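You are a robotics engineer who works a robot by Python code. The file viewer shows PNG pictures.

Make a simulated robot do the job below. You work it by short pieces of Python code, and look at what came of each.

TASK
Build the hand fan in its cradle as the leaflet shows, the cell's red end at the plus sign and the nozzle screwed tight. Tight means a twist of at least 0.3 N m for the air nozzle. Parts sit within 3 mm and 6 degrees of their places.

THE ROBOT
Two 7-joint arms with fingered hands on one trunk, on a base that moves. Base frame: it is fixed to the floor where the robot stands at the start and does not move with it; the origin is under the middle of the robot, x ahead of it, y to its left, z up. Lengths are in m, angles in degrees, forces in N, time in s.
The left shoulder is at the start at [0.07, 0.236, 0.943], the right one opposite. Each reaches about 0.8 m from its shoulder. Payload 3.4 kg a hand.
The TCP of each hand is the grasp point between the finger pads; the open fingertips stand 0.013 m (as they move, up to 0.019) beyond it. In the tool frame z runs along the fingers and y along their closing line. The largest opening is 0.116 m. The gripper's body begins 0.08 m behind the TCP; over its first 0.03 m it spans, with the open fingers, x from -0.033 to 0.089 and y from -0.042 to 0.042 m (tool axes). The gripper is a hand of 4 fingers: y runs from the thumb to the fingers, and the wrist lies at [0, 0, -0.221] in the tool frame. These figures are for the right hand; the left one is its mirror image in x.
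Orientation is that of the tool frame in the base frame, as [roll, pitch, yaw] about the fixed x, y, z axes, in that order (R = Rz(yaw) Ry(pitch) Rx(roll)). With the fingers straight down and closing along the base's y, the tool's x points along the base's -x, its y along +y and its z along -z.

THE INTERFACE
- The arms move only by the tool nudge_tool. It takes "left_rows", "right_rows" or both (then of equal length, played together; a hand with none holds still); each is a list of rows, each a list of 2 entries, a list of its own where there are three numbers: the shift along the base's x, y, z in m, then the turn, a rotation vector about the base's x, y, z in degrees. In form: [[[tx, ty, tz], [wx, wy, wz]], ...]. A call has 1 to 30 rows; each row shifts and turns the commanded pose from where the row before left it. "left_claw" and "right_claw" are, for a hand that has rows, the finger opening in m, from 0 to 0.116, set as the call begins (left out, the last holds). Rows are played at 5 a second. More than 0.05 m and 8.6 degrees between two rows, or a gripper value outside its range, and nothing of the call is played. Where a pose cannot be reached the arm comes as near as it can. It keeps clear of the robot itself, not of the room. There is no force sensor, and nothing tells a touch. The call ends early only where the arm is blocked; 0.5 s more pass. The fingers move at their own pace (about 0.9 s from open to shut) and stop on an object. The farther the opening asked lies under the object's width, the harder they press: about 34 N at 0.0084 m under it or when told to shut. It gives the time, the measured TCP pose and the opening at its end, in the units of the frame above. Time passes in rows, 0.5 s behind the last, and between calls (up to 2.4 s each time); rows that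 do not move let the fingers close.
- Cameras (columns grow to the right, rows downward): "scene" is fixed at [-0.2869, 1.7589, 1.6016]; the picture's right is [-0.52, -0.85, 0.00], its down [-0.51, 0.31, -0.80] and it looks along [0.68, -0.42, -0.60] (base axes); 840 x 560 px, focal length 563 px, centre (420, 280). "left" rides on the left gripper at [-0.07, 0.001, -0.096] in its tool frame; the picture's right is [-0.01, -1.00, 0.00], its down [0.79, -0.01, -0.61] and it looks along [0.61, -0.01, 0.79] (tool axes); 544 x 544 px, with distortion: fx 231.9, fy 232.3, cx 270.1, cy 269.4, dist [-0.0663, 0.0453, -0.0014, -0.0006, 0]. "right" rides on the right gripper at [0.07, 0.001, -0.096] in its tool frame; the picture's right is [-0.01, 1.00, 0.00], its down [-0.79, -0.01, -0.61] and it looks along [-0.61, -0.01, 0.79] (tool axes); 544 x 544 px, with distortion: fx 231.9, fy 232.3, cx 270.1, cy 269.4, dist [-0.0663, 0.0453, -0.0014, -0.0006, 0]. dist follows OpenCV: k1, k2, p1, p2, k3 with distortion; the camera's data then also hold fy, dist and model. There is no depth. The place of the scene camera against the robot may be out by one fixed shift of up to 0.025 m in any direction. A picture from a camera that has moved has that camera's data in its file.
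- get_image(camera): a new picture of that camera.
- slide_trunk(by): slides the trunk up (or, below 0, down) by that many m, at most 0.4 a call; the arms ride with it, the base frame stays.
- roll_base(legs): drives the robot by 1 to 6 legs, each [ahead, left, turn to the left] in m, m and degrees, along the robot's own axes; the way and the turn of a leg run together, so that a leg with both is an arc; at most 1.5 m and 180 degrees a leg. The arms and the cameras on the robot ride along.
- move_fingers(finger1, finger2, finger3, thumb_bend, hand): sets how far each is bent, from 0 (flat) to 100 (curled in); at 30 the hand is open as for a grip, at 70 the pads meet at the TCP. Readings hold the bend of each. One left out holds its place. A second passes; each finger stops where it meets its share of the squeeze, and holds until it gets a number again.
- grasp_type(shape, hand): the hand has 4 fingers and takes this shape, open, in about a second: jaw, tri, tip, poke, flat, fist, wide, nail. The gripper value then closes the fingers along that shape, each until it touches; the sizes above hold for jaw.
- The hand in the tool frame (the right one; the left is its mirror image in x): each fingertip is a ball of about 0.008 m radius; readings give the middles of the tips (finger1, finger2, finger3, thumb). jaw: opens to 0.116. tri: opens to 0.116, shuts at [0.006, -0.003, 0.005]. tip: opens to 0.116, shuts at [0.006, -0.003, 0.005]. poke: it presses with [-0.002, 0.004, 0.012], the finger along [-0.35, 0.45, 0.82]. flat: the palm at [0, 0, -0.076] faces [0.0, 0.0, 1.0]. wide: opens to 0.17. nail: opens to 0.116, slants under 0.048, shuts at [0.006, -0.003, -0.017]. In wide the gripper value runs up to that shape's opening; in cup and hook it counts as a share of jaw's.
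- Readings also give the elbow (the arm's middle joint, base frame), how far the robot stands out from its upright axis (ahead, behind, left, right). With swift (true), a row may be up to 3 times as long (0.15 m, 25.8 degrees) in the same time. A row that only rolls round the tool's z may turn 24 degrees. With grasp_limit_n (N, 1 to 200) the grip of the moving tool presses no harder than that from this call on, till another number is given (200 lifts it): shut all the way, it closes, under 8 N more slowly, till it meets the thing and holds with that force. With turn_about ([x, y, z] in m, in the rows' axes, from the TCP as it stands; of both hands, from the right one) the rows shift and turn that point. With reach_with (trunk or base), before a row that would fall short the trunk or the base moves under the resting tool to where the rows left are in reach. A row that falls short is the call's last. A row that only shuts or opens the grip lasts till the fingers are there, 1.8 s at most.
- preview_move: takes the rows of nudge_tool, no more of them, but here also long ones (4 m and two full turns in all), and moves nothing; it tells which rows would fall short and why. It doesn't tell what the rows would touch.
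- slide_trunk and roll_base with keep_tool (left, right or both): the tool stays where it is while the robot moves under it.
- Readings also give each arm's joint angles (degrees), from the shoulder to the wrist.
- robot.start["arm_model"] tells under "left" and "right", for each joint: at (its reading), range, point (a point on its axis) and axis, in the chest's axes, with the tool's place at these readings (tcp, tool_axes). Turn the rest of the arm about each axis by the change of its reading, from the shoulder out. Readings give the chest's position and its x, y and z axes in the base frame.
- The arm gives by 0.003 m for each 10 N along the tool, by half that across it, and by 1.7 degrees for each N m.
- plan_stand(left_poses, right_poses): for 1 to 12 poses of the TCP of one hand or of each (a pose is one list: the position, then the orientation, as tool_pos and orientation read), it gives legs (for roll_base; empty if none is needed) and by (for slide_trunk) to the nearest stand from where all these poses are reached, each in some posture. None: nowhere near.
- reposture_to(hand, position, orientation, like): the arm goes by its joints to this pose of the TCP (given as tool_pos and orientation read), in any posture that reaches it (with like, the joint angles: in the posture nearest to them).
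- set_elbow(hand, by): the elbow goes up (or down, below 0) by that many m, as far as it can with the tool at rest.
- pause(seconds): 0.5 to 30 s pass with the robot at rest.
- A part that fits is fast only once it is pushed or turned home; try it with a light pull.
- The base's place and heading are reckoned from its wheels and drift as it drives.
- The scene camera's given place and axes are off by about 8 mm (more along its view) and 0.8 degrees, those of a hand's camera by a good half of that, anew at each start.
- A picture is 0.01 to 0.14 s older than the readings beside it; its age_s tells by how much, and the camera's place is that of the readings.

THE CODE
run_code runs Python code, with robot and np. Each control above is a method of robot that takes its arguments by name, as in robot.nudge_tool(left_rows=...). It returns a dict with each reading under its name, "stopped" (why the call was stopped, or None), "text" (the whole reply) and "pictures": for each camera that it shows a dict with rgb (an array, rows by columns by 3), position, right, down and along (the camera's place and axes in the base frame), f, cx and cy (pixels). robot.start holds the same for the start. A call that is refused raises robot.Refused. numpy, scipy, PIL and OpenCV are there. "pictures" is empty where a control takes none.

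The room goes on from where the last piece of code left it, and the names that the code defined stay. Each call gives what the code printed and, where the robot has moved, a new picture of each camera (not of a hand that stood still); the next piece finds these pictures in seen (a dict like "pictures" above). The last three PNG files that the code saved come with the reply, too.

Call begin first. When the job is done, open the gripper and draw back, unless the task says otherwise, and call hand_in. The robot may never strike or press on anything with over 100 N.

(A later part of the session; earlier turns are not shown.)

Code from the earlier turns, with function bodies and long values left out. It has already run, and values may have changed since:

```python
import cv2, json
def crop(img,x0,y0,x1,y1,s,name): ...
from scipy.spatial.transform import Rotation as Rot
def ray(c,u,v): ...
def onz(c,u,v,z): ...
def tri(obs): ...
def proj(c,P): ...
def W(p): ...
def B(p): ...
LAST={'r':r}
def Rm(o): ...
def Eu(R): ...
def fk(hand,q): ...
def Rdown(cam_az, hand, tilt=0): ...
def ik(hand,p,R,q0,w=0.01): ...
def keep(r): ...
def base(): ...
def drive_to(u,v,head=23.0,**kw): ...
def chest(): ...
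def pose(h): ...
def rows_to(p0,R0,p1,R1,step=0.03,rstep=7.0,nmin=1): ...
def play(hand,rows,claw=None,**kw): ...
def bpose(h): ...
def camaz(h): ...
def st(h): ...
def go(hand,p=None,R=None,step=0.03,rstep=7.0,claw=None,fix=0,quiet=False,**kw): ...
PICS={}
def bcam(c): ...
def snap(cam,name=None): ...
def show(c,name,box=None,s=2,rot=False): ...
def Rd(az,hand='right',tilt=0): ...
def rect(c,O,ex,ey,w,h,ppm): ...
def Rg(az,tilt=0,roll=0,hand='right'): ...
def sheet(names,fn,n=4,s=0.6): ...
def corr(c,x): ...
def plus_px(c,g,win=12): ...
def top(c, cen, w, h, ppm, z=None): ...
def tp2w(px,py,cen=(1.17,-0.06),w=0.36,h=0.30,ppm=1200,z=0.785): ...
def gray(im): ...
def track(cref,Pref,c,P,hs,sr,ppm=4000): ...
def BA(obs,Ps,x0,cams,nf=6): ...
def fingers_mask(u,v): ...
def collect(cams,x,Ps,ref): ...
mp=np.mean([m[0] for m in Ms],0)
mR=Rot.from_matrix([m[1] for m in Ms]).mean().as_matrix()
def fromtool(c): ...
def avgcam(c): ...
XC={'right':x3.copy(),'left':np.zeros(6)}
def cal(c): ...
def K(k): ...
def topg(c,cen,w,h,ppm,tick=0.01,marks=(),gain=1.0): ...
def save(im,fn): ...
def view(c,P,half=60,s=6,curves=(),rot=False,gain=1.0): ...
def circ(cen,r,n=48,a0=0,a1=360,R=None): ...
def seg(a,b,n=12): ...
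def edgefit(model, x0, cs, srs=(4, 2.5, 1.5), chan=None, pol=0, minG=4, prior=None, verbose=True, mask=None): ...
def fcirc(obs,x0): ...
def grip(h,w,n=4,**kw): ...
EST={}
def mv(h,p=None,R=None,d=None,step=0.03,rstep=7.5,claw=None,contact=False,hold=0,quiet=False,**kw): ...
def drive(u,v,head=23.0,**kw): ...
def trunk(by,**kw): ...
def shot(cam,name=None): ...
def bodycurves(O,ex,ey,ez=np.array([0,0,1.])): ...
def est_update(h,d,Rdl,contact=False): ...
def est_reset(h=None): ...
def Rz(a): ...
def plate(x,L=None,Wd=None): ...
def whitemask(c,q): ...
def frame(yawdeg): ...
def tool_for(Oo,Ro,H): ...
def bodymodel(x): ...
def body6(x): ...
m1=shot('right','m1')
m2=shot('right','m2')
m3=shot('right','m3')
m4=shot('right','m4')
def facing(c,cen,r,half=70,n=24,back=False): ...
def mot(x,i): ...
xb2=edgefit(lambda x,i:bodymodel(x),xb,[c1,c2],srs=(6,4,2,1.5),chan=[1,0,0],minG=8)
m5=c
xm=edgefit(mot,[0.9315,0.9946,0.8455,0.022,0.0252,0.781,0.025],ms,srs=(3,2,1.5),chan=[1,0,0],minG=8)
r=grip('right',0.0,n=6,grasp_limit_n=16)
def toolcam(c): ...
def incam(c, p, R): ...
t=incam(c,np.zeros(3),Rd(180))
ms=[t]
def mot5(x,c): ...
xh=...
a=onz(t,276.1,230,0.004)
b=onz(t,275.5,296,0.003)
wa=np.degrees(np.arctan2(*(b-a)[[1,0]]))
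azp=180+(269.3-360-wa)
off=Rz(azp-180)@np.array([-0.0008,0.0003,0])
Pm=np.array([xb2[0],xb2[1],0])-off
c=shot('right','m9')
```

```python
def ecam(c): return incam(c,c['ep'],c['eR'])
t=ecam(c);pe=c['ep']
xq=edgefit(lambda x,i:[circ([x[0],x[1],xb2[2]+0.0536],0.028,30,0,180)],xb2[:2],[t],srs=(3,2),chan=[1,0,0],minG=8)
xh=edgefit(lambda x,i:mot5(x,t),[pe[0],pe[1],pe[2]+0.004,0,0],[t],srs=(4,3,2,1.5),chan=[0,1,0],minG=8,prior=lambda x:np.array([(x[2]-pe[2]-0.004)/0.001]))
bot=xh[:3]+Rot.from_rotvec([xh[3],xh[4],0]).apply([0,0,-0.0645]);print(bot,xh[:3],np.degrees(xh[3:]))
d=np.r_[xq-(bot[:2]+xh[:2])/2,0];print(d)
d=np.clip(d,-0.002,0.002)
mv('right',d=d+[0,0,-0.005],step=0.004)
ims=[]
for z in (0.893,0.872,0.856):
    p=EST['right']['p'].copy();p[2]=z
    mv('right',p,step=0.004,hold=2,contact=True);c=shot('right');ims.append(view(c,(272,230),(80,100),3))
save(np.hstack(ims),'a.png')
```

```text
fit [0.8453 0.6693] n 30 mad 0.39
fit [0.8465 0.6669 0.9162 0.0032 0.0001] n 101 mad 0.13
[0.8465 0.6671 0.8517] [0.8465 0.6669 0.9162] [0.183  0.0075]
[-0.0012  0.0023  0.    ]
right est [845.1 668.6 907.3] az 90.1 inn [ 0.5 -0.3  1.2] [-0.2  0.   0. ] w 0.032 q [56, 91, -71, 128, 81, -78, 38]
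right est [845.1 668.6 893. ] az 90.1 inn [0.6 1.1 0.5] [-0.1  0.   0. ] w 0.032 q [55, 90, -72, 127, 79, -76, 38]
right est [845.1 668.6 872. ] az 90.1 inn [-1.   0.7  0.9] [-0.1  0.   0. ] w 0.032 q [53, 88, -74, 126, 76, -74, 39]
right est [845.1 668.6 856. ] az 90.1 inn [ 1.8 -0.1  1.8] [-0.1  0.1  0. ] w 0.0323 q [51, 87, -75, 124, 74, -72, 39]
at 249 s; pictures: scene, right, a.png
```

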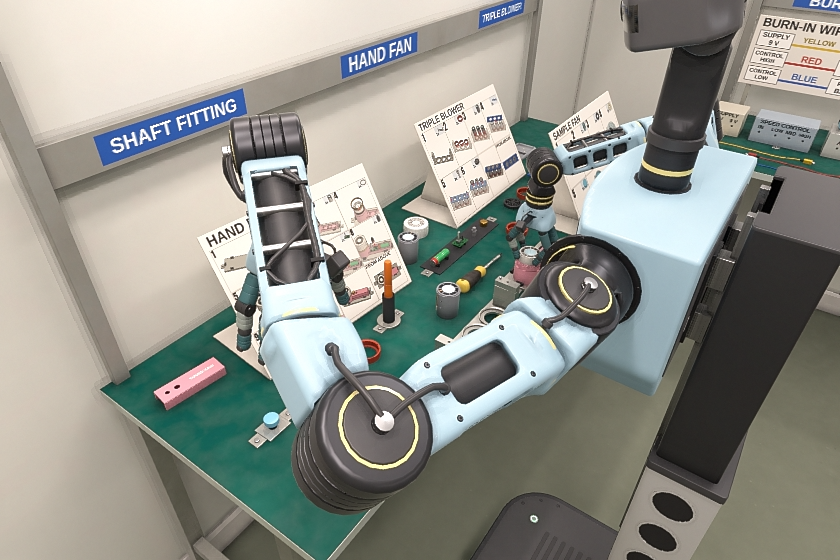

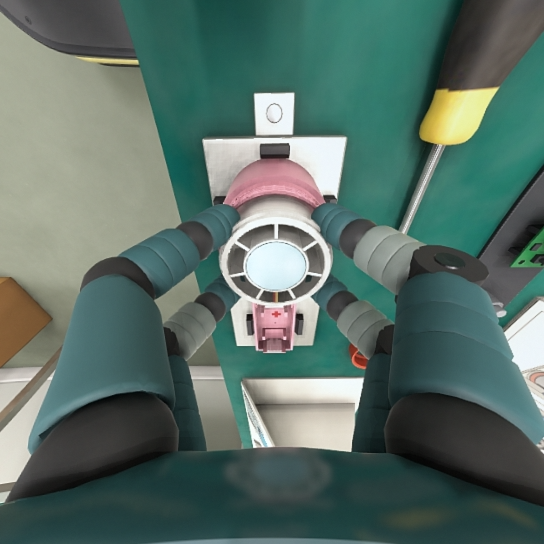

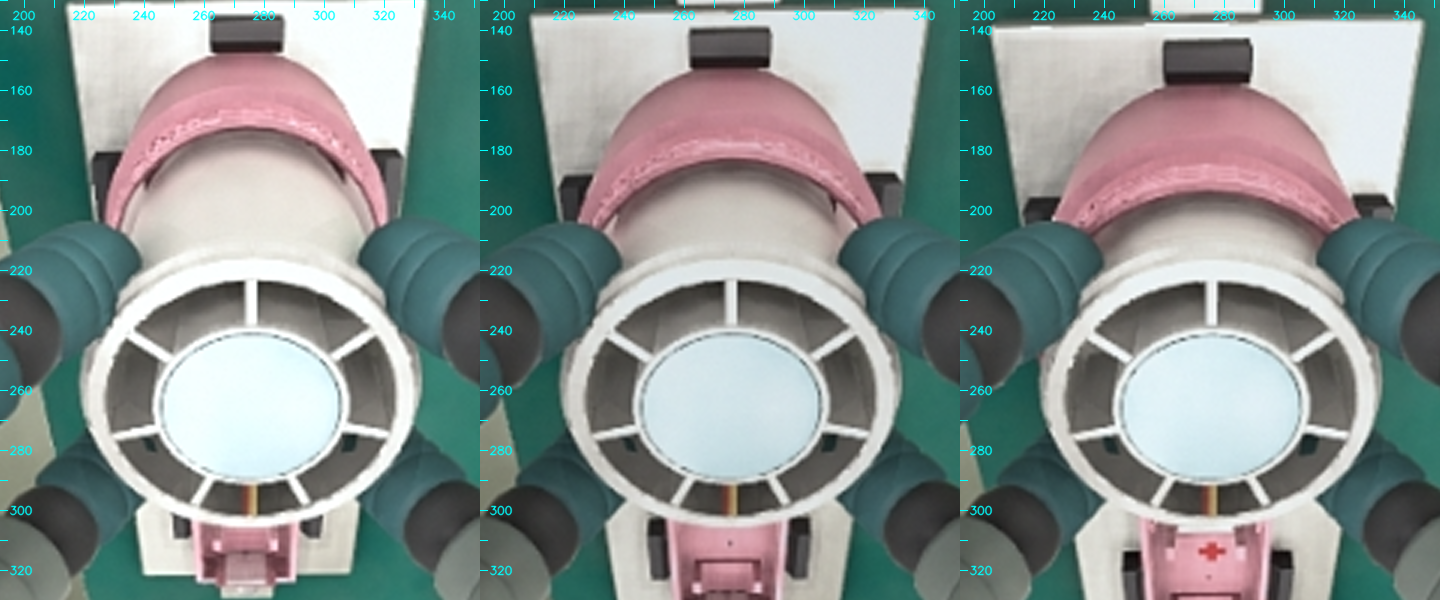

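```python
mv('right',d=[0,0,-0.0015],hold=2,contact=True)
grip('right',0.066,n=6)
c0_=shot('right','m10')
mv('right',d=[0,0,0.05],step=0.015,hold=3);c1=shot('right','m11')
mv('right',[0.87,0.665,0.90],Rd(180),claw=0.09,hold=3);c2=shot('right','m12')
mv('right',[0.85,0.64,0.90],Rd(260),hold=3);c3=shot('right','m13')
ms=[c1,c2,c3]
def mtop(x,i): return [circ(x[:3],0.0222),circ(x[:3],0.0138)]
p0=np.r_[xb2[:2],0.856]
xt=edgefit(lambda x,i:[circ(x[:3],0.0222)],p0,ms,srs=(4,3,2,1.5),chan=[1,0,0],minG=8)
save(np.hstack([view(c,xt[:3]-[0,0,0.015],(60,80),4,[circ(xt[:3],0.0222),circ(xb2[:3]+[0,0,0.0536],0.028)]) for c in ms]),'a.png')
```

```text
right est [845.1 668.6 854.5] az 90.1 inn [1.8 0.1 3.2] [-0.2  0.1  0. ] w 0.0323 q [51, 87, -75, 124, 74, -72, 39]
right est [844.6 669.  905. ] az 90.1 inn [-2.1  1.7  2.1] [-0.1  0.   0. ] w 0.0661 q [55, 91, -70, 128, 80, -78, 38]
right est [870.6 665.  900.6] az 179.9 inn [1.3 0.1 1.5] [ 0.2  0.2 -0.2] w 0.0892 q [53, 85, -67, 122, 80, -80, -54]
right est [850.3 640.  899.3] az 260.1 inn [ 0.8 -0.1 -1.5] [-0.  -0.   0.2] w 0.0892 q [49, 92, -66, 124, 82, -75, -138]
fit [0.8464 0.6687 0.8569] n 142 mad 0.23
at 260 s; pictures: scene, right, a.png
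```

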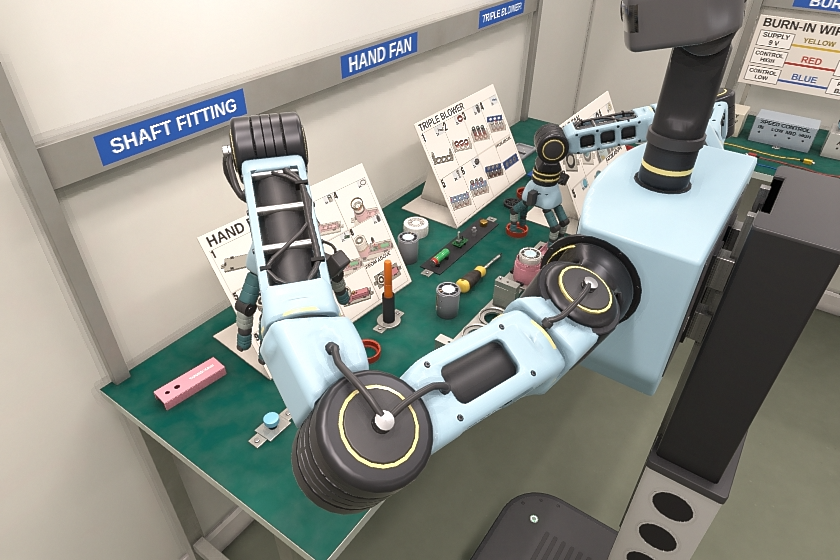

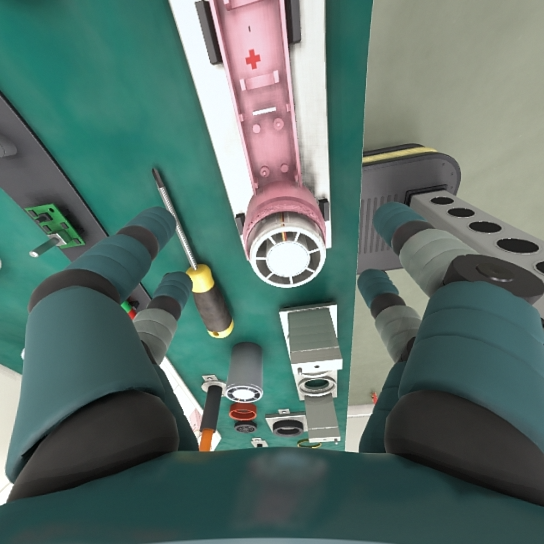

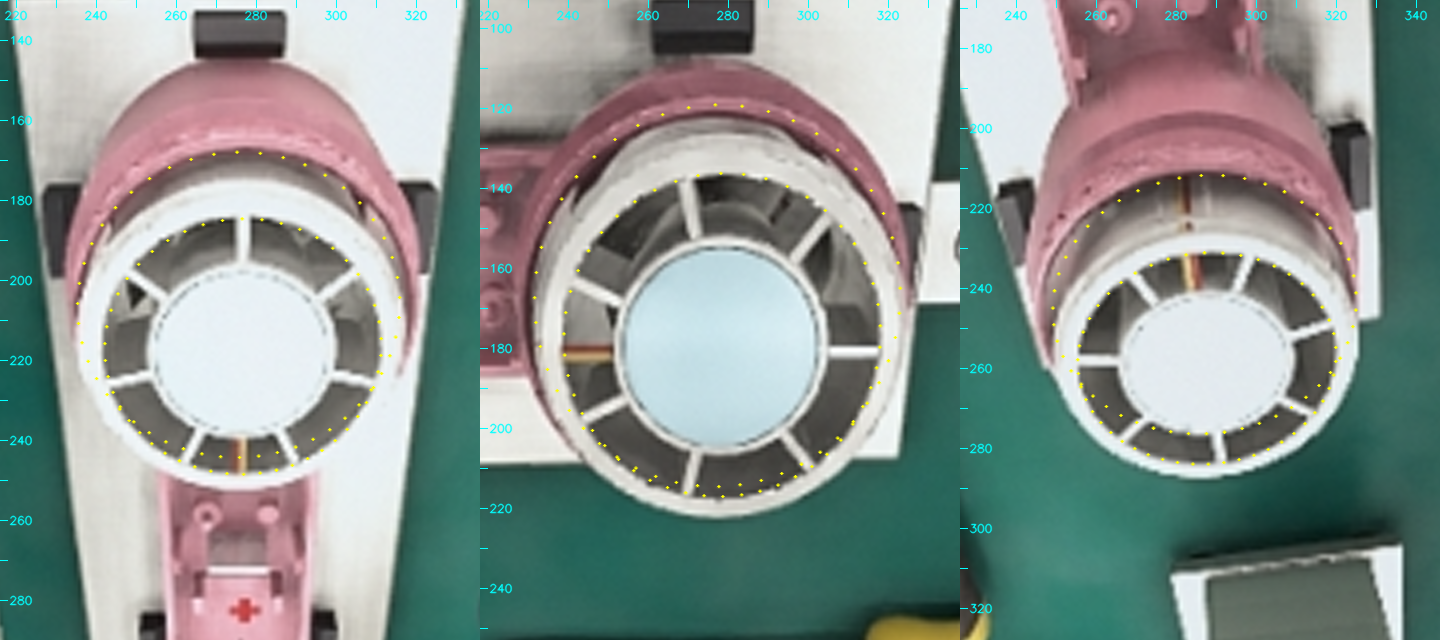

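```python
mv('right',[0.85,0.70,1.0],Rd(220))
mv('right',[0.86,0.80,1.06],Rd(180))
drive(0.46,1.45)
mv('right',[0.87,1.36,0.98]);
mv('right',[0.87,1.365,0.86],hold=3);r1=shot('right','rg1')
mv('right',[0.865,1.365,0.86],Rd(270),hold=3);r2=shot('right','rg2')
mv('right',[0.84,1.365,0.83],Rd(180,tilt=25),hold=3);r3=shot('right','rg3')
save(np.hstack([view(c,[0.865,1.365,0.783],(75,75),3) for c in (r1,r2,r3)]),'a.png')
```

```text
right est [849.9 699.7 999.9] az 220.0 inn [-0.1 -0.8 -0.2] [-0.1 -0.5 -0.1] w 0.0892 q [59, 86, -54, 132, 91, -94, -86]
right est [ 860.   799.8 1059.7] az 180.0 inn [-0.  -0.5 -0.7] [-0.1 -0.4 -0. ] w 0.0892 q [78, 63, -60, 129, 98, -108, -24]
base [0.4636 1.447  0.    ] 22.7
right est [ 869.6 1360.6  980.5] az 180.0 inn [-0.6  1.   0.9] [ 0. -0.  0.] w 0.0892 q [77, 35, -76, 113, 82, -100, -14]
right est [ 870.  1364.9  859.8] az 180.0 inn [ 0.  -0.2 -0.5] [-0.  0.  0.] w 0.0892 q [66, 34, -85, 108, 68, -88, -17]
right est [ 864.3 1365.6  859.9] az 269.9 inn [-1.5  1.2 -0.2] [-0.4  0.3 -0.2] w 0.0892 q [74, 34, -93, 108, 73, -83, -104]
right est [ 840.3 1364.3  830. ] az 180.1 inn [ 0.5 -1.4 -0.1] [ 0.  -0.4  0.1] w 0.0892 q [52, 39, -91, 127, 27, -88, -1]
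at 277 s; pictures: scene, right, left, a.png
```

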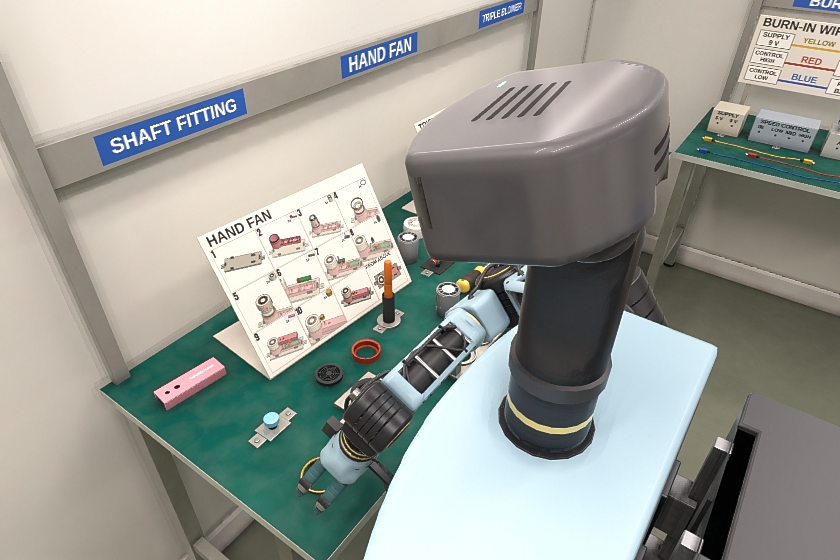

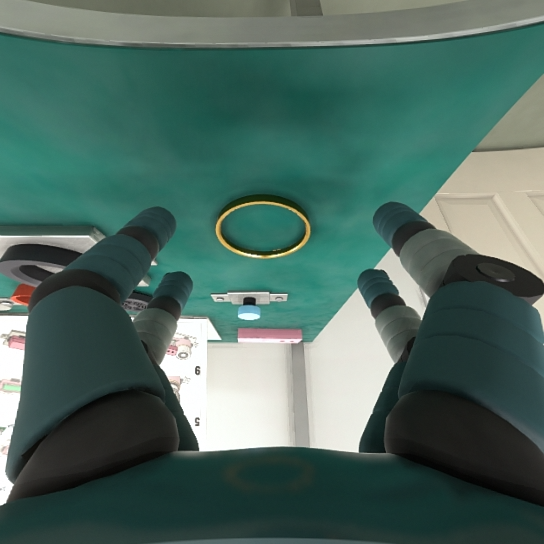

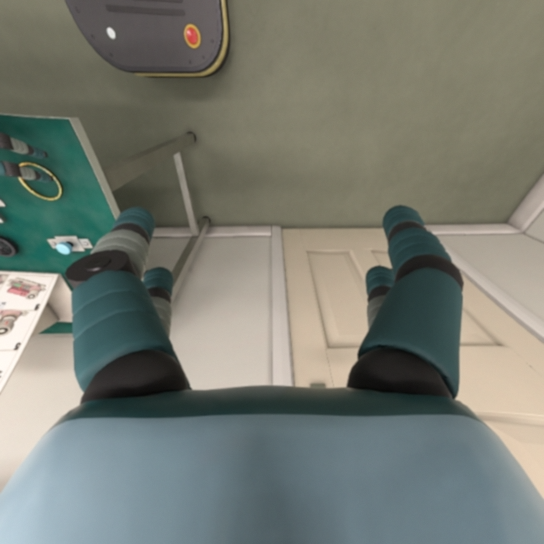

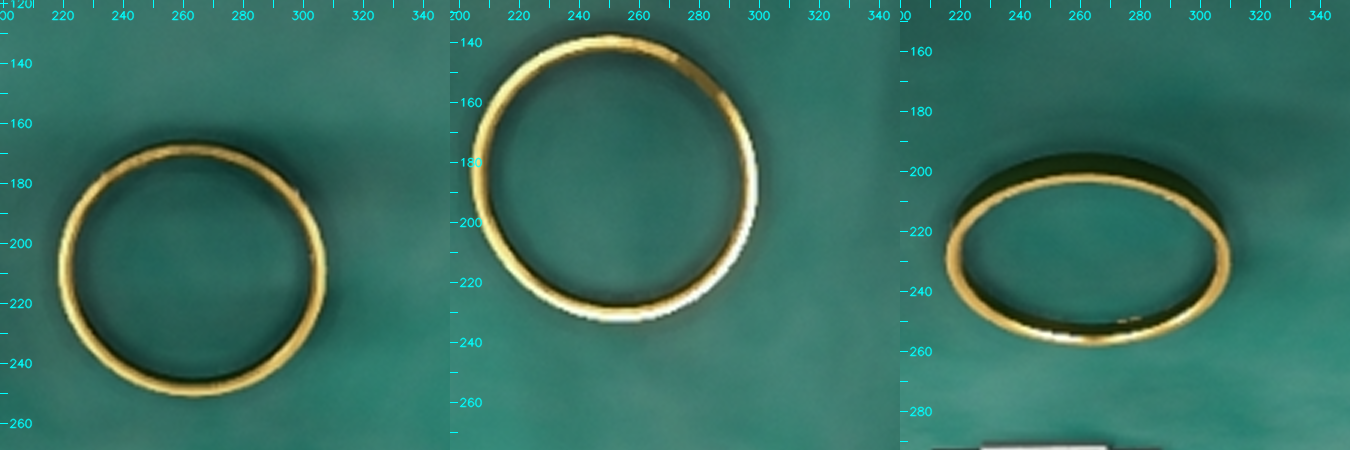

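```python
rs=[r1,r2,r3]
p,e=tri([(r1,263.2,209.5),(r2,255,186),(r3,262.8,231)]);print(p,e)
xg=edgefit(lambda x,i:[circ(x[:3],x[3]),circ(x[:3],x[4])],[*p,0.0345,0.0315],rs,srs=(2.5,2,1.5),chan=[1,0,0],pol=[-1,1],minG=8)
xg2=edgefit(lambda x,i:[facing(r3,np.r_[xg[:2],x[0]],xg[3],40)],[xg[2]-0.005],[r3],srs=(3,2),chan=[0,0,1],minG=4)
save(np.hstack([view(c,xg[:3],(58,58),4,[circ(xg[:3],xg[3]),circ(xg[:3],xg[4]),facing(c,np.r_[xg[:2],xg2[0]],xg[3],60)]) for c in rs]),'a.png')
A=K('cal11');o=np.array([1.2863,-0.1466,0.780]);A2=K('g0')
cv=lambda c:[facing(c,o+[0,0,0.0536],0.030,100,30),facing(c,o+[0,0,0.034],0.030,100,30),facing(c,o+[0,0,0.034],0.033,100,30),facing(c,o+[0,0,0.0],0.033,80,30)]
save(np.hstack([view(A,(440,115),(90,90),4,cv(A)),view(A2,(278,335),(70,72),5,cv(A2))]),'b.png')
```

```text
[0.8772 1.3555 0.783 ] [0.0011601286153399358, 0.001976767476289333, 0.0013059310119432571]
fit [0.8791 1.3562 0.7851 0.0304 0.0335] n 272 mad 0.24
fit [0.7829] n 24 mad 0.17
at 277 s; pictures: a.png, b.png
```

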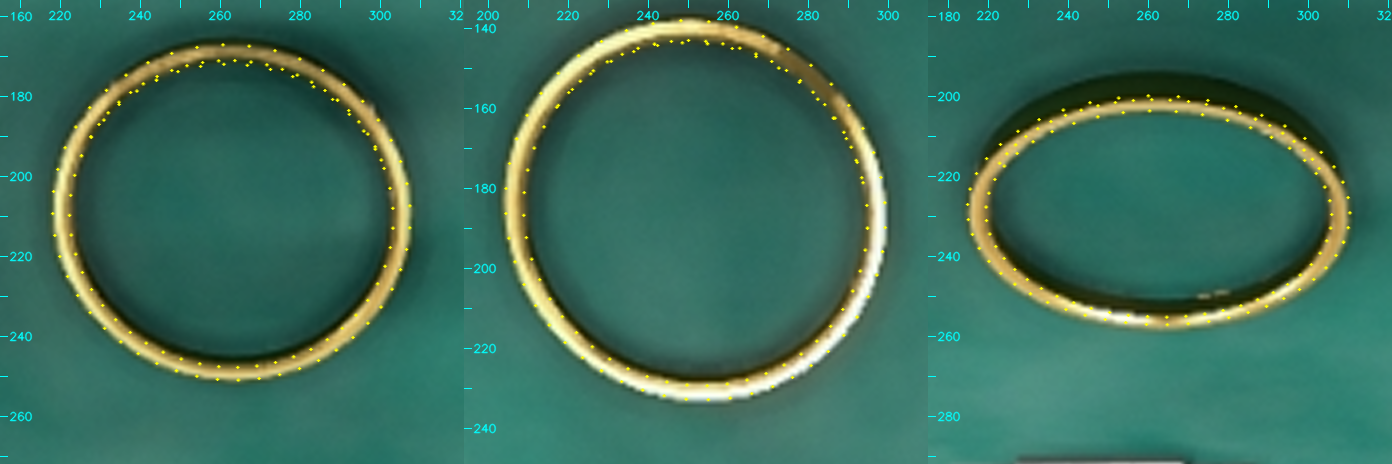

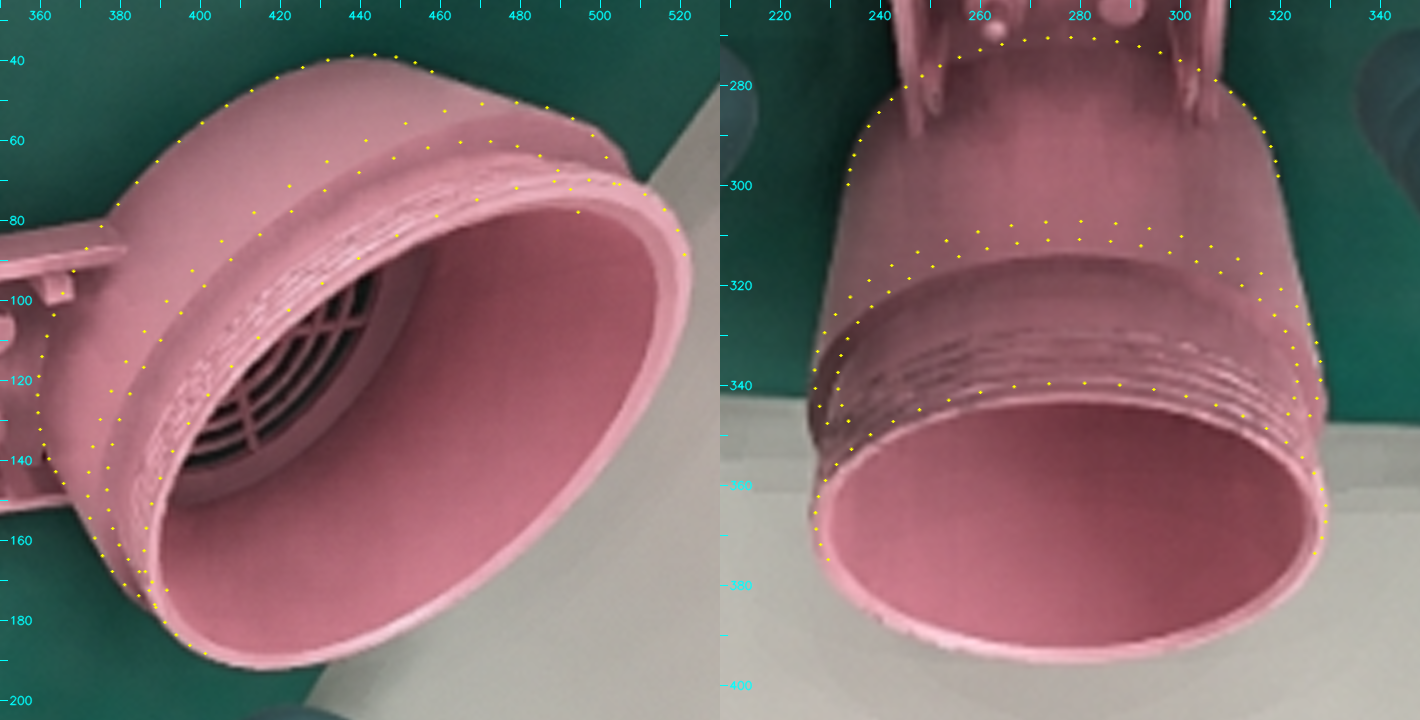

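```python
mv('right',[xg[0],xg[1],0.84],Rd(180),claw=0.068,hold=2)
mv('right',[xg[0],xg[1],0.805],step=0.012,hold=3);c=shot('right','rg4');t=ecam(c)
ringm=lambda x:[circ(x[:3],0.0304),circ(x[:3],0.0335)]
xr_=edgefit(lambda x,i:ringm(x),xg[:3],[t],srs=(4,2.5,1.5),chan=[1,0,0],pol=[1,-1],minG=8,prior=lambda x:np.array([(x[2]-0.785)/0.001]))
save(view(t,(272,250),(130,100),4,ringm(xr_)),'a.png');print(c['tips'])
```

```text
right est [ 879.1 1356.2  840. ] az 180.0 inn [-0.   0.   0.1] [-0.2 -0.1  0.1] w 0.0672 q [59, 34, -80, 105, 63, -89, -22]
right est [ 878.8 1356.2  804.9] az 180.0 inn [-1.2  0.1 -0.4] [-0.1 -0.1  0.1] w 0.0679 q [56, 32, -82, 101, 60, -86, -23]
fit [0.8765 1.3566 0.7846] n 24 mad 0.27
[[ 0.0186  0.0403  0.0055]
 [-0.0194  0.0414  0.0051]
 [-0.019  -0.0411  0.0054]
 [ 0.0182 -0.0426  0.0055]]
at 280 s; pictures: scene, right, a.png
```

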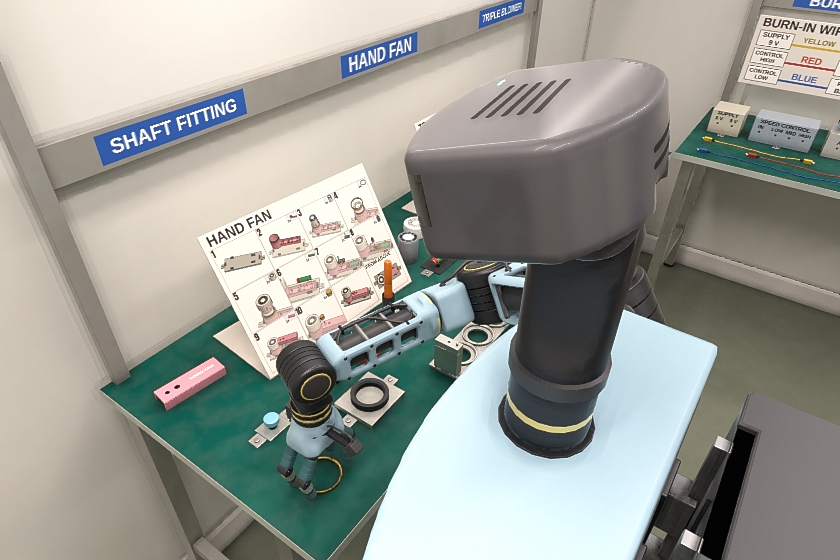

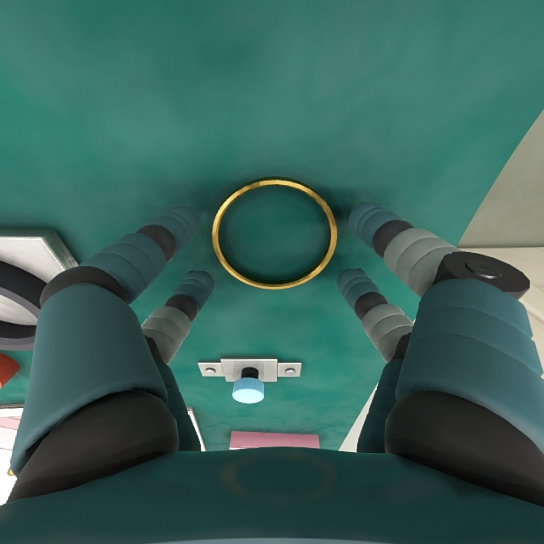

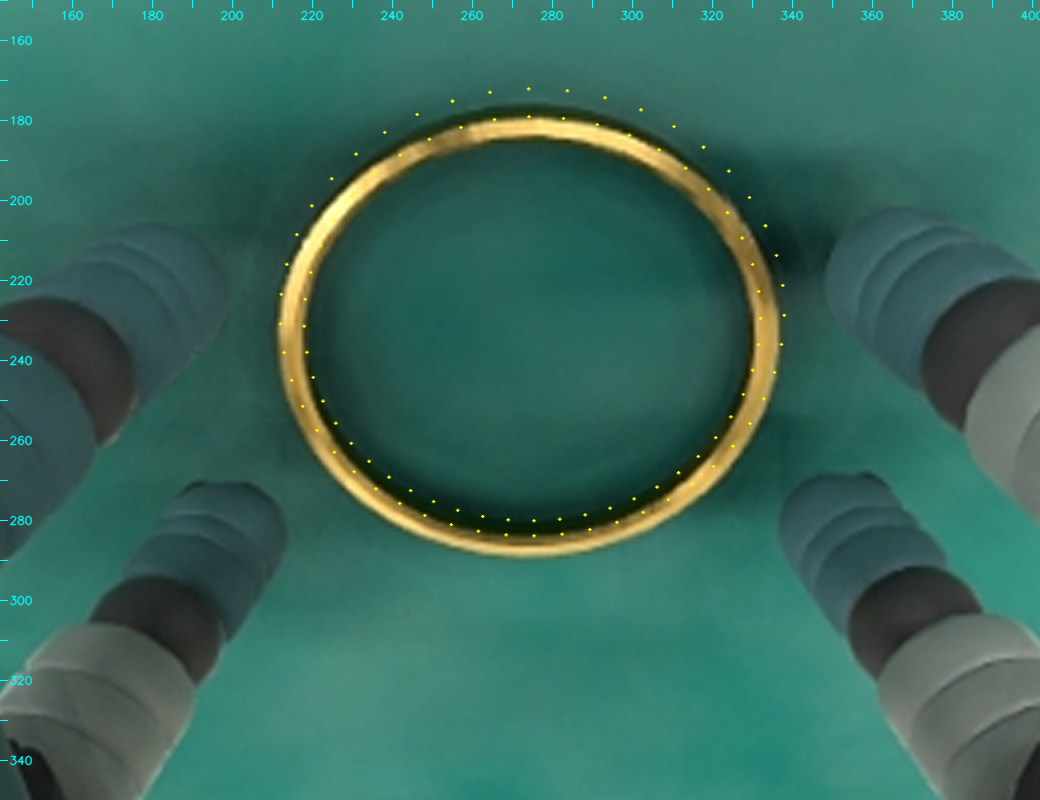

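```python
def fitring(t,x0,pz=0.002,verbose=True): return edgefit(lambda x,i:ringm(x),x0,[t],srs=(4,2.5,1.5),chan=[1,0,0],pol=[-1,1],minG=8,prior=lambda x:np.array([(x[2]-x0[2])/pz]),verbose=verbose)
xr_=fitring(t,xg[:3])
for z in (0.797,0.794,0.7925,0.791):
    mv('right',[xr_[0],xr_[1],z],step=0.004,hold=3,contact=True);c=shot('right');t=ecam(c)
    fitring(t,xr_);print(c['tips'][:,2])
save(view(t,(272,250),(130,100),4,ringm(xr_)),'a.png')
```

```text
fit [0.8795 1.3561 0.7857] n 82 mad 0.23
right est [ 879.5 1356.1  797. ] az 180.0 inn [-0.4  0.8  1.3] [-0.1 -0.1  0.1] w 0.0679 q [56, 32, -82, 100, 60, -85, -23]
fit [0.8794 1.3565 0.7842] n 84 mad 0.23
[0.0055 0.0051 0.0054 0.0055]
right est [ 879.5 1356.1  794. ] az 180.0 inn [ 0.2 -0.3 -0.3] [-0.1 -0.1  0.1] w 0.0679 q [56, 32, -82, 100, 59, -84, -23]
fit [0.8789 1.357  0.7847] n 79 mad 0.21
[0.0055 0.0051 0.0054 0.0055]
right est [ 879.5 1356.1  792.5] az 180.0 inn [ 0.8 -0.4  0.7] [-0.  -0.1  0.2] w 0.0683 q [55, 32, -82, 99, 59, -84, -24]
fit [0.8784 1.3576 0.7842] n 81 mad 0.16
[0.0048 0.0051 0.0054 0.0055]
right est [ 879.5 1356.1  791. ] az 180.0 inn [ 1.6 -0.5  2.1] [-0.  -0.1  0.2] w 0.0679 q [55, 32, -82, 99, 59, -84, -24]
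fit [0.8783 1.357  0.7831] n 80 mad 0.16
[0.0048 0.0046 0.0055 0.0041]
at 284 s; pictures: scene, right, a.png
```

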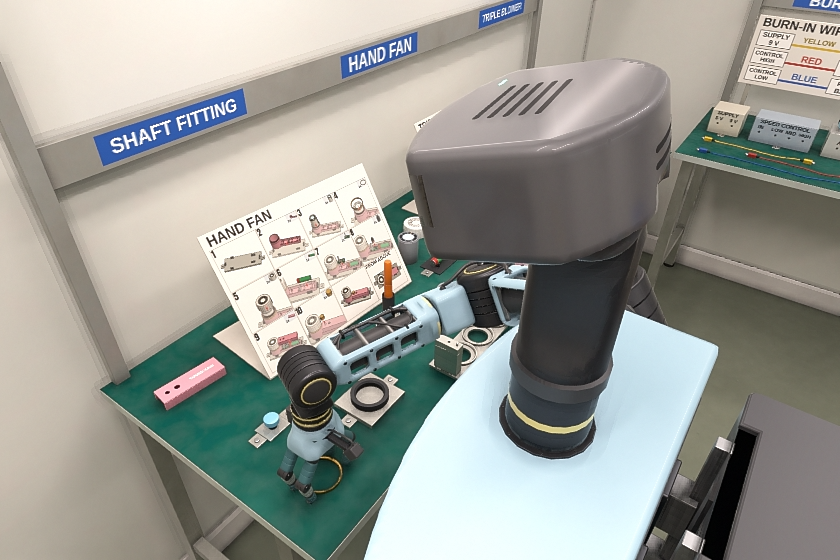

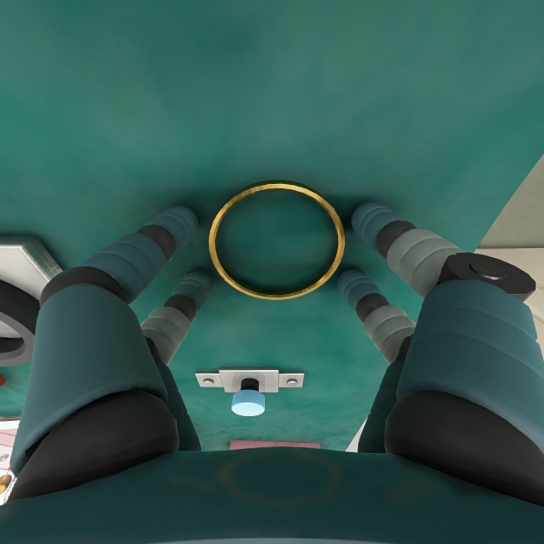

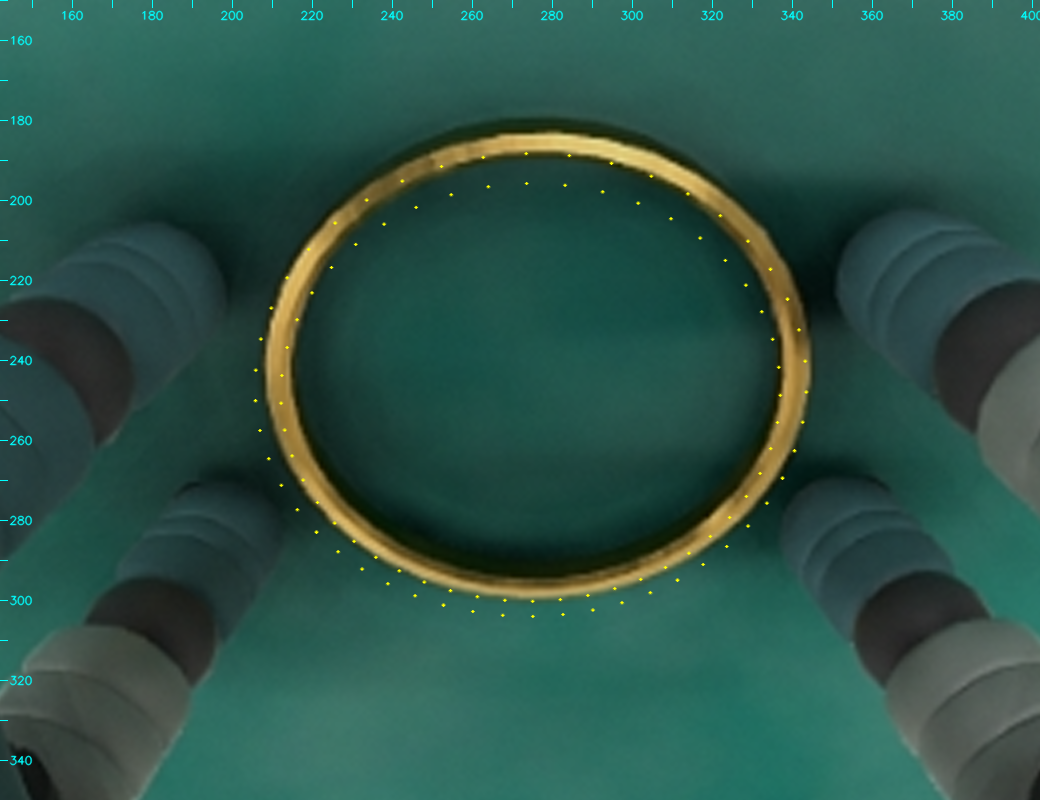

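```python
mv('right',[0.8788,1.3566,0.7918],hold=1,contact=True)
r=grip('right',0.0,n=8,grasp_limit_n=8);print(r['right_gripper_width'],r['right_fingertips'])
c=shot('right','rg5');a=view(c,(272,250),(110,90),3)
mv('right',d=[0,0,0.016],step=0.004,hold=3,contact=True);r=LAST['r'];print(r['right_gripper_width'],r['right_fingertips'])
c=shot('right','rg6');b=view(c,(272,250),(110,90),3);save(np.hstack([a,b]),'a.png')
```

```text
right est [ 878.8 1356.6  791.8] az 180.0 inn [ 2.1 -0.7  1.4] [ 0.1 -0.2  0.1] w 0.068 q [55, 32, -82, 100, 59, -84, -23]
0.0509 [[0.0183, 0.0346, 0.004], [-0.019, 0.0361, 0.0052], [-0.0186, -0.033, 0.0054], [0.0179, -0.0318, 0.0038]]
right est [ 878.8 1356.6  807.8] az 180.0 inn [ 1.6  1.  -1.2] [-0.2  0.   0.1] w 0.0402 q [56, 32, -81, 101, 60, -86, -23]
0.0402 [[0.0187, 0.0289, 0.004], [-0.0189, 0.0293, 0.0051], [-0.0191, -0.0266, 0.0041], [0.0187, -0.0268, 0.0039]]
at 288 s; pictures: scene, right, a.png
```

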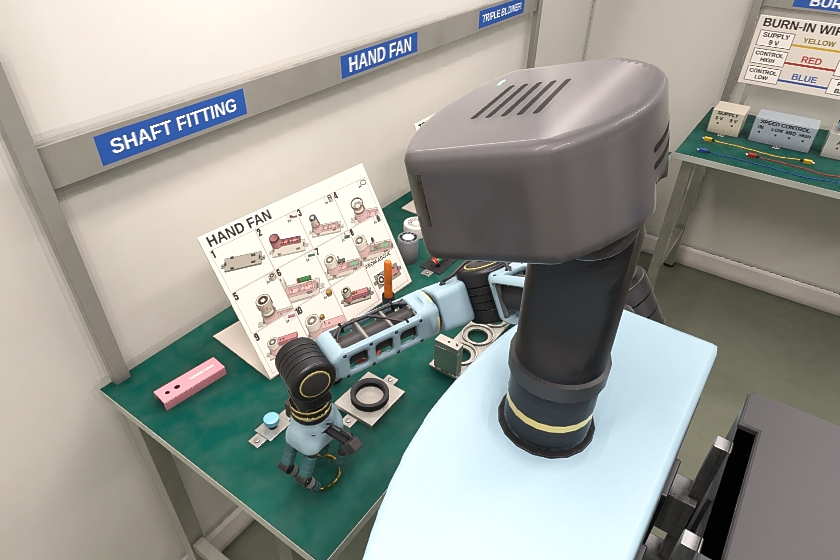

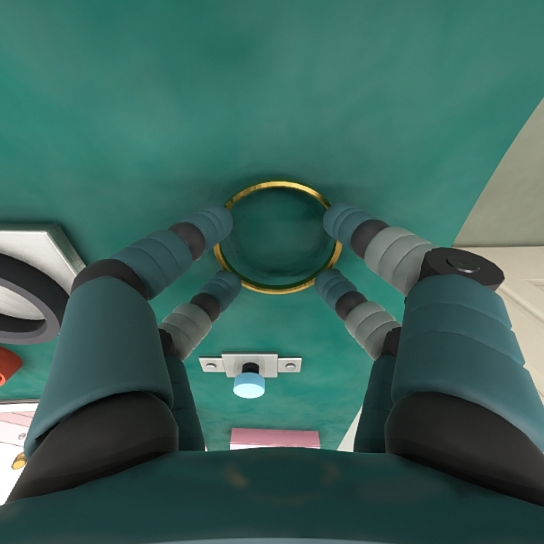

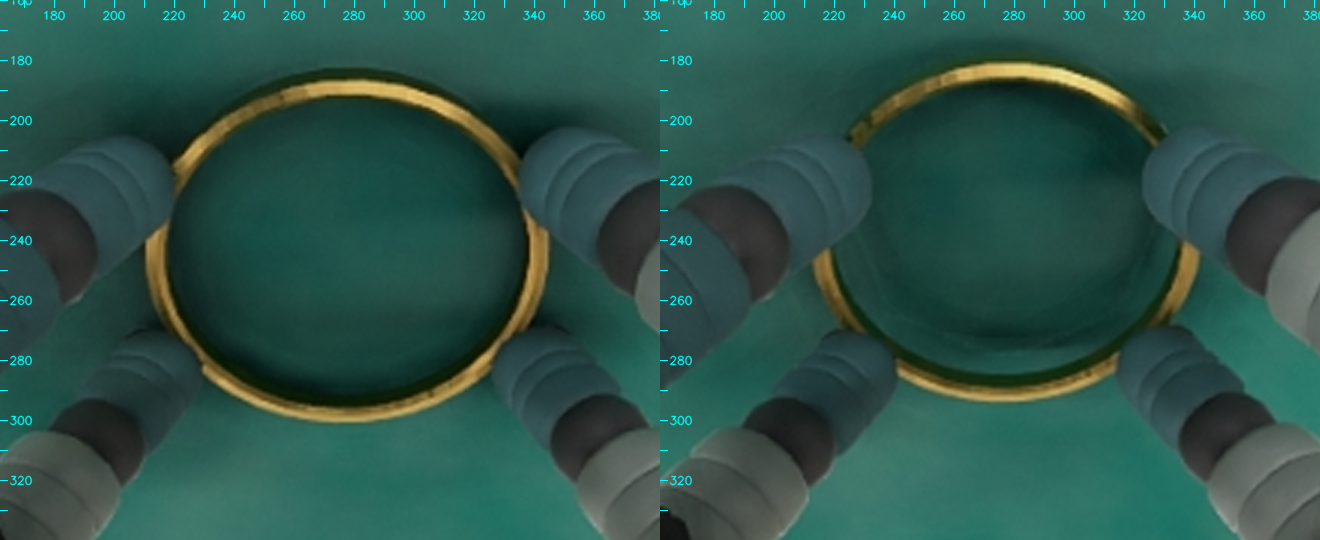

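```python
t=ecam(c);print(fitring(t,[0.879,1.356,0.794],pz=0.01))
mv('right',d=[0,0,-0.008],step=0.004,contact=True)
r=grip('right',0.068,n=5)
mv('right',[0.879,1.3565,0.82],hold=3);c=shot('right','rg7');t=ecam(c);xr_=fitring(t,[0.879,1.356,0.785])
```

```text
fit [0.8784 1.3581 0.7942] n 51 mad 0.32
[0.8784 1.3581 0.7942]
right est [ 878.8 1356.6  799.8] az 180.0 inn [ 0.3 -0.1 -1.8] [-0.2  0.   0.1] w 0.0093 q [56, 32, -82, 100, 59, -85, -23]
right est [ 879.3 1356.3  819.7] az 180.0 inn [ 1.3 -0.9 -1.1] [-0.2  0.   0.1] w 0.0679 q [57, 33, -80, 103, 61, -88, -22]
fit [0.8805 1.3557 0.785 ] n 4 mad 0.12
at 292 s; pictures: scene, right
```

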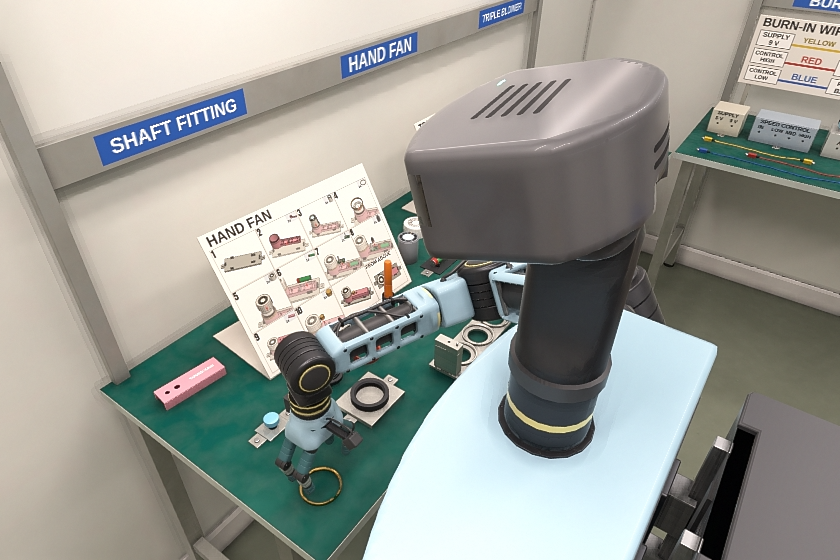

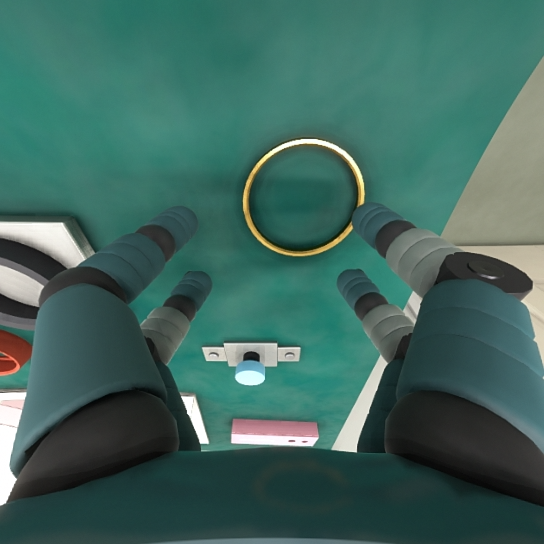

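```python
mv('right',[0.86,1.33,0.98],claw=0.116)
mv('right',[0.84,1.36,1.0],Rd(270))
mv('left',[0.84,1.66,1.05],Rd(135,'left'))
mv('left',[0.84,1.58,1.0],Rd(90,'left'))
mv('right',[0.84,1.40,1.0],Rd(270,tilt=53))
r=keep(robot.grasp_type(shape='nail',hand='left'))
grip('left',0.06)
mv('left',[0.84,1.47,1.0],hold=3)
c=shot('right');print(LAST['r']['left_fingertips'])
show(c,'a.png',(150,150,400,400),4,True)
```

```text
right est [ 860.4 1329.9  979.4] az 180.0 inn [ 1.  -0.2 -1.6] [-0.2 -0.1  0.1] w 0.1158 q [73, 41, -71, 118, 82, -102, -16]
right est [ 839.7 1359.9 1000.6] az 269.9 inn [-0.7 -0.1  1.2] [-0.2 -0.2 -0.2] w 0.1158 q [82, 37, -76, 120, 88, -101, -98]
left est [ 839.1 1660.9 1049.6] az 135.1 inn [-1.4  1.5 -0.7] [-0.1 -0.   0.2] w 0.1158 q [102, 65, -88, 127, 102, -97, -72]
left est [ 840.5 1579.6 1000.5] az 89.8 inn [ 1.1 -0.9  1. ] [-0.2 -0.1 -0.4] w 0.1158 q [96, 48, -90, 124, 96, -91, -104]
right est [ 840.3 1400.   999.8] az 270.1 inn [ 0.7  0.1 -0.5] [0.1 0.1 0.3] w 0.1158 q [51, 62, -60, 126, 106, -52, -132]
left est [ 840.2 1469.8  999.9] az 89.8 inn [ 0.6 -0.6 -0.2] [ 0.2  0.1 -0. ] w 0.0593 q [95, 25, -90, 112, 95, -90, -93]
[[-0.0194, 0.0375, -0.0071], [0.019, 0.0385, -0.0071], [0.019, -0.0369, -0.0071], [-0.0189, -0.037, -0.0065]]
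at 309 s; pictures: scene, right, left, a.png
```

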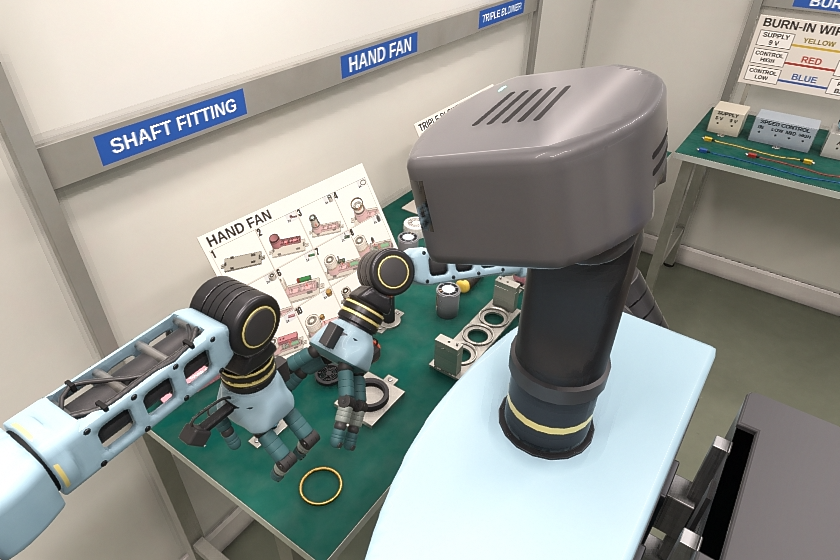

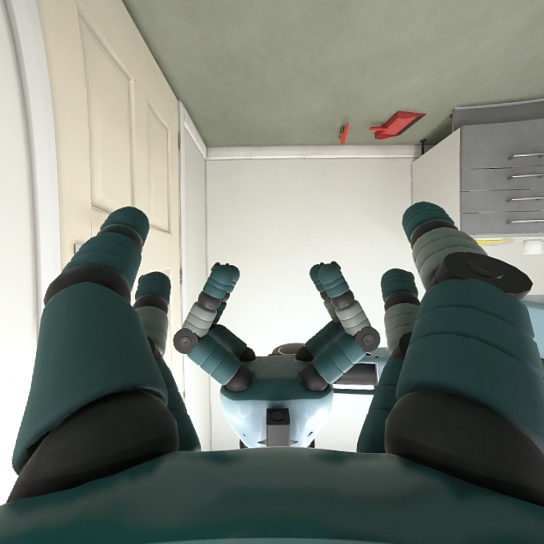

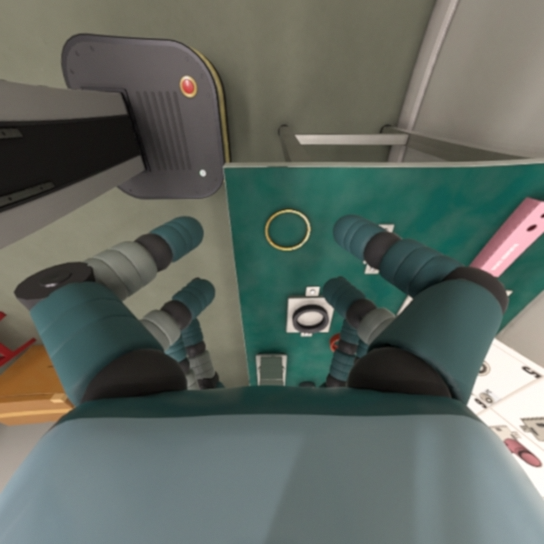

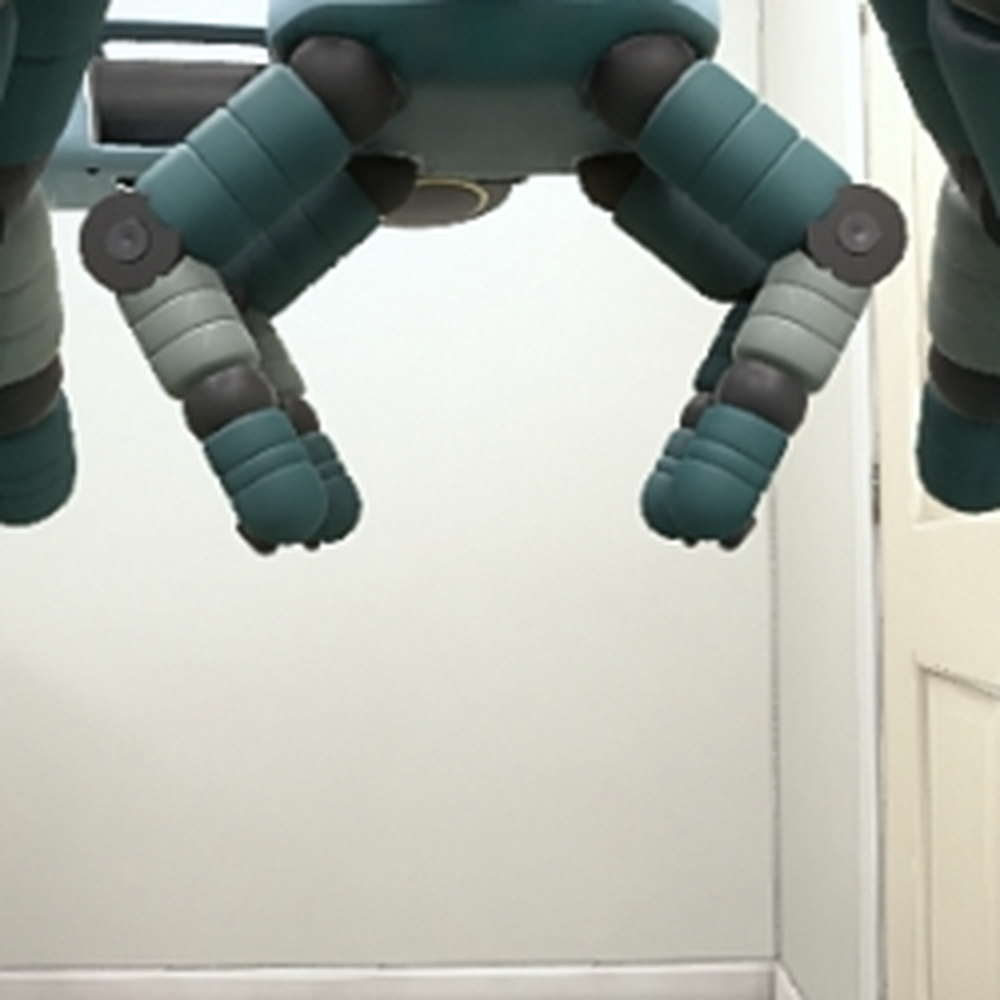

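```python
def side(c,lab):
    lp,lR=EST['left']['p'],EST['left']['R']
    O_=lp+[0,-0.019,0]
    im=rect(c,O_+[0.065,0,0.055],np.array([-1.,0,0]),np.array([0,0,-1.]),0.13,0.075,3600).copy()
    for z in (0,):
        cv2.line(im,(0,int(0.055*3600)),(im.shape[1],int(0.055*3600)),(255,0,0),1)
    cv2.putText(im,lab,(200,20),0,0.6,(255,0,0),1,cv2.LINE_AA);return im
ims=[]
for sh,ws in (('nail',(0.07,0.056,0.052,0.047,0.03,0.008)),('jaw',(0.055,0.035,0.018,0.008))):
    r=keep(robot.grasp_type(shape=sh,hand='left'))
    for w in ws:
        r=grip('left',w,n=6);c=shot('right');T=np.array(r['left_fingertips']);print(sh,w,r['left_gripper_width'],np.abs(T).mean(0)[:2],T[:,2].mean())
        ims.append(side(c,'%s %d'%(sh,w*1000)))
while len(ims)%3: ims.append(ims[0]*0)
save(np.vstack([np.hstack(ims[i:i+3]) for i in range(0,len(ims),3)]),'a.png')
```

```text
nail 0.07 0.0697 [0.019  0.0435] 0.0029500000000000004
nail 0.056 0.0565 [0.0192 0.035 ] -0.007925
nail 0.052 0.0517 [0.0191 0.0319] -0.011
nail 0.047 0.0462 [0.0191 0.028 ] -0.0139
nail 0.03 0.0303 [0.0191 0.0231] -0.0175
nail 0.008 0.0081 [0.0191 0.0124] -0.017225
jaw 0.055 0.054 [0.0186 0.0356] 0.005125
jaw 0.035 0.0347 [0.019  0.0253] 0.00475
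jaw 0.018 0.0167 [0.0187 0.0165] 0.005
jaw 0.008 0.0078 [0.0189 0.0123] 0.00495
at 330 s; pictures: scene, left, a.png
```

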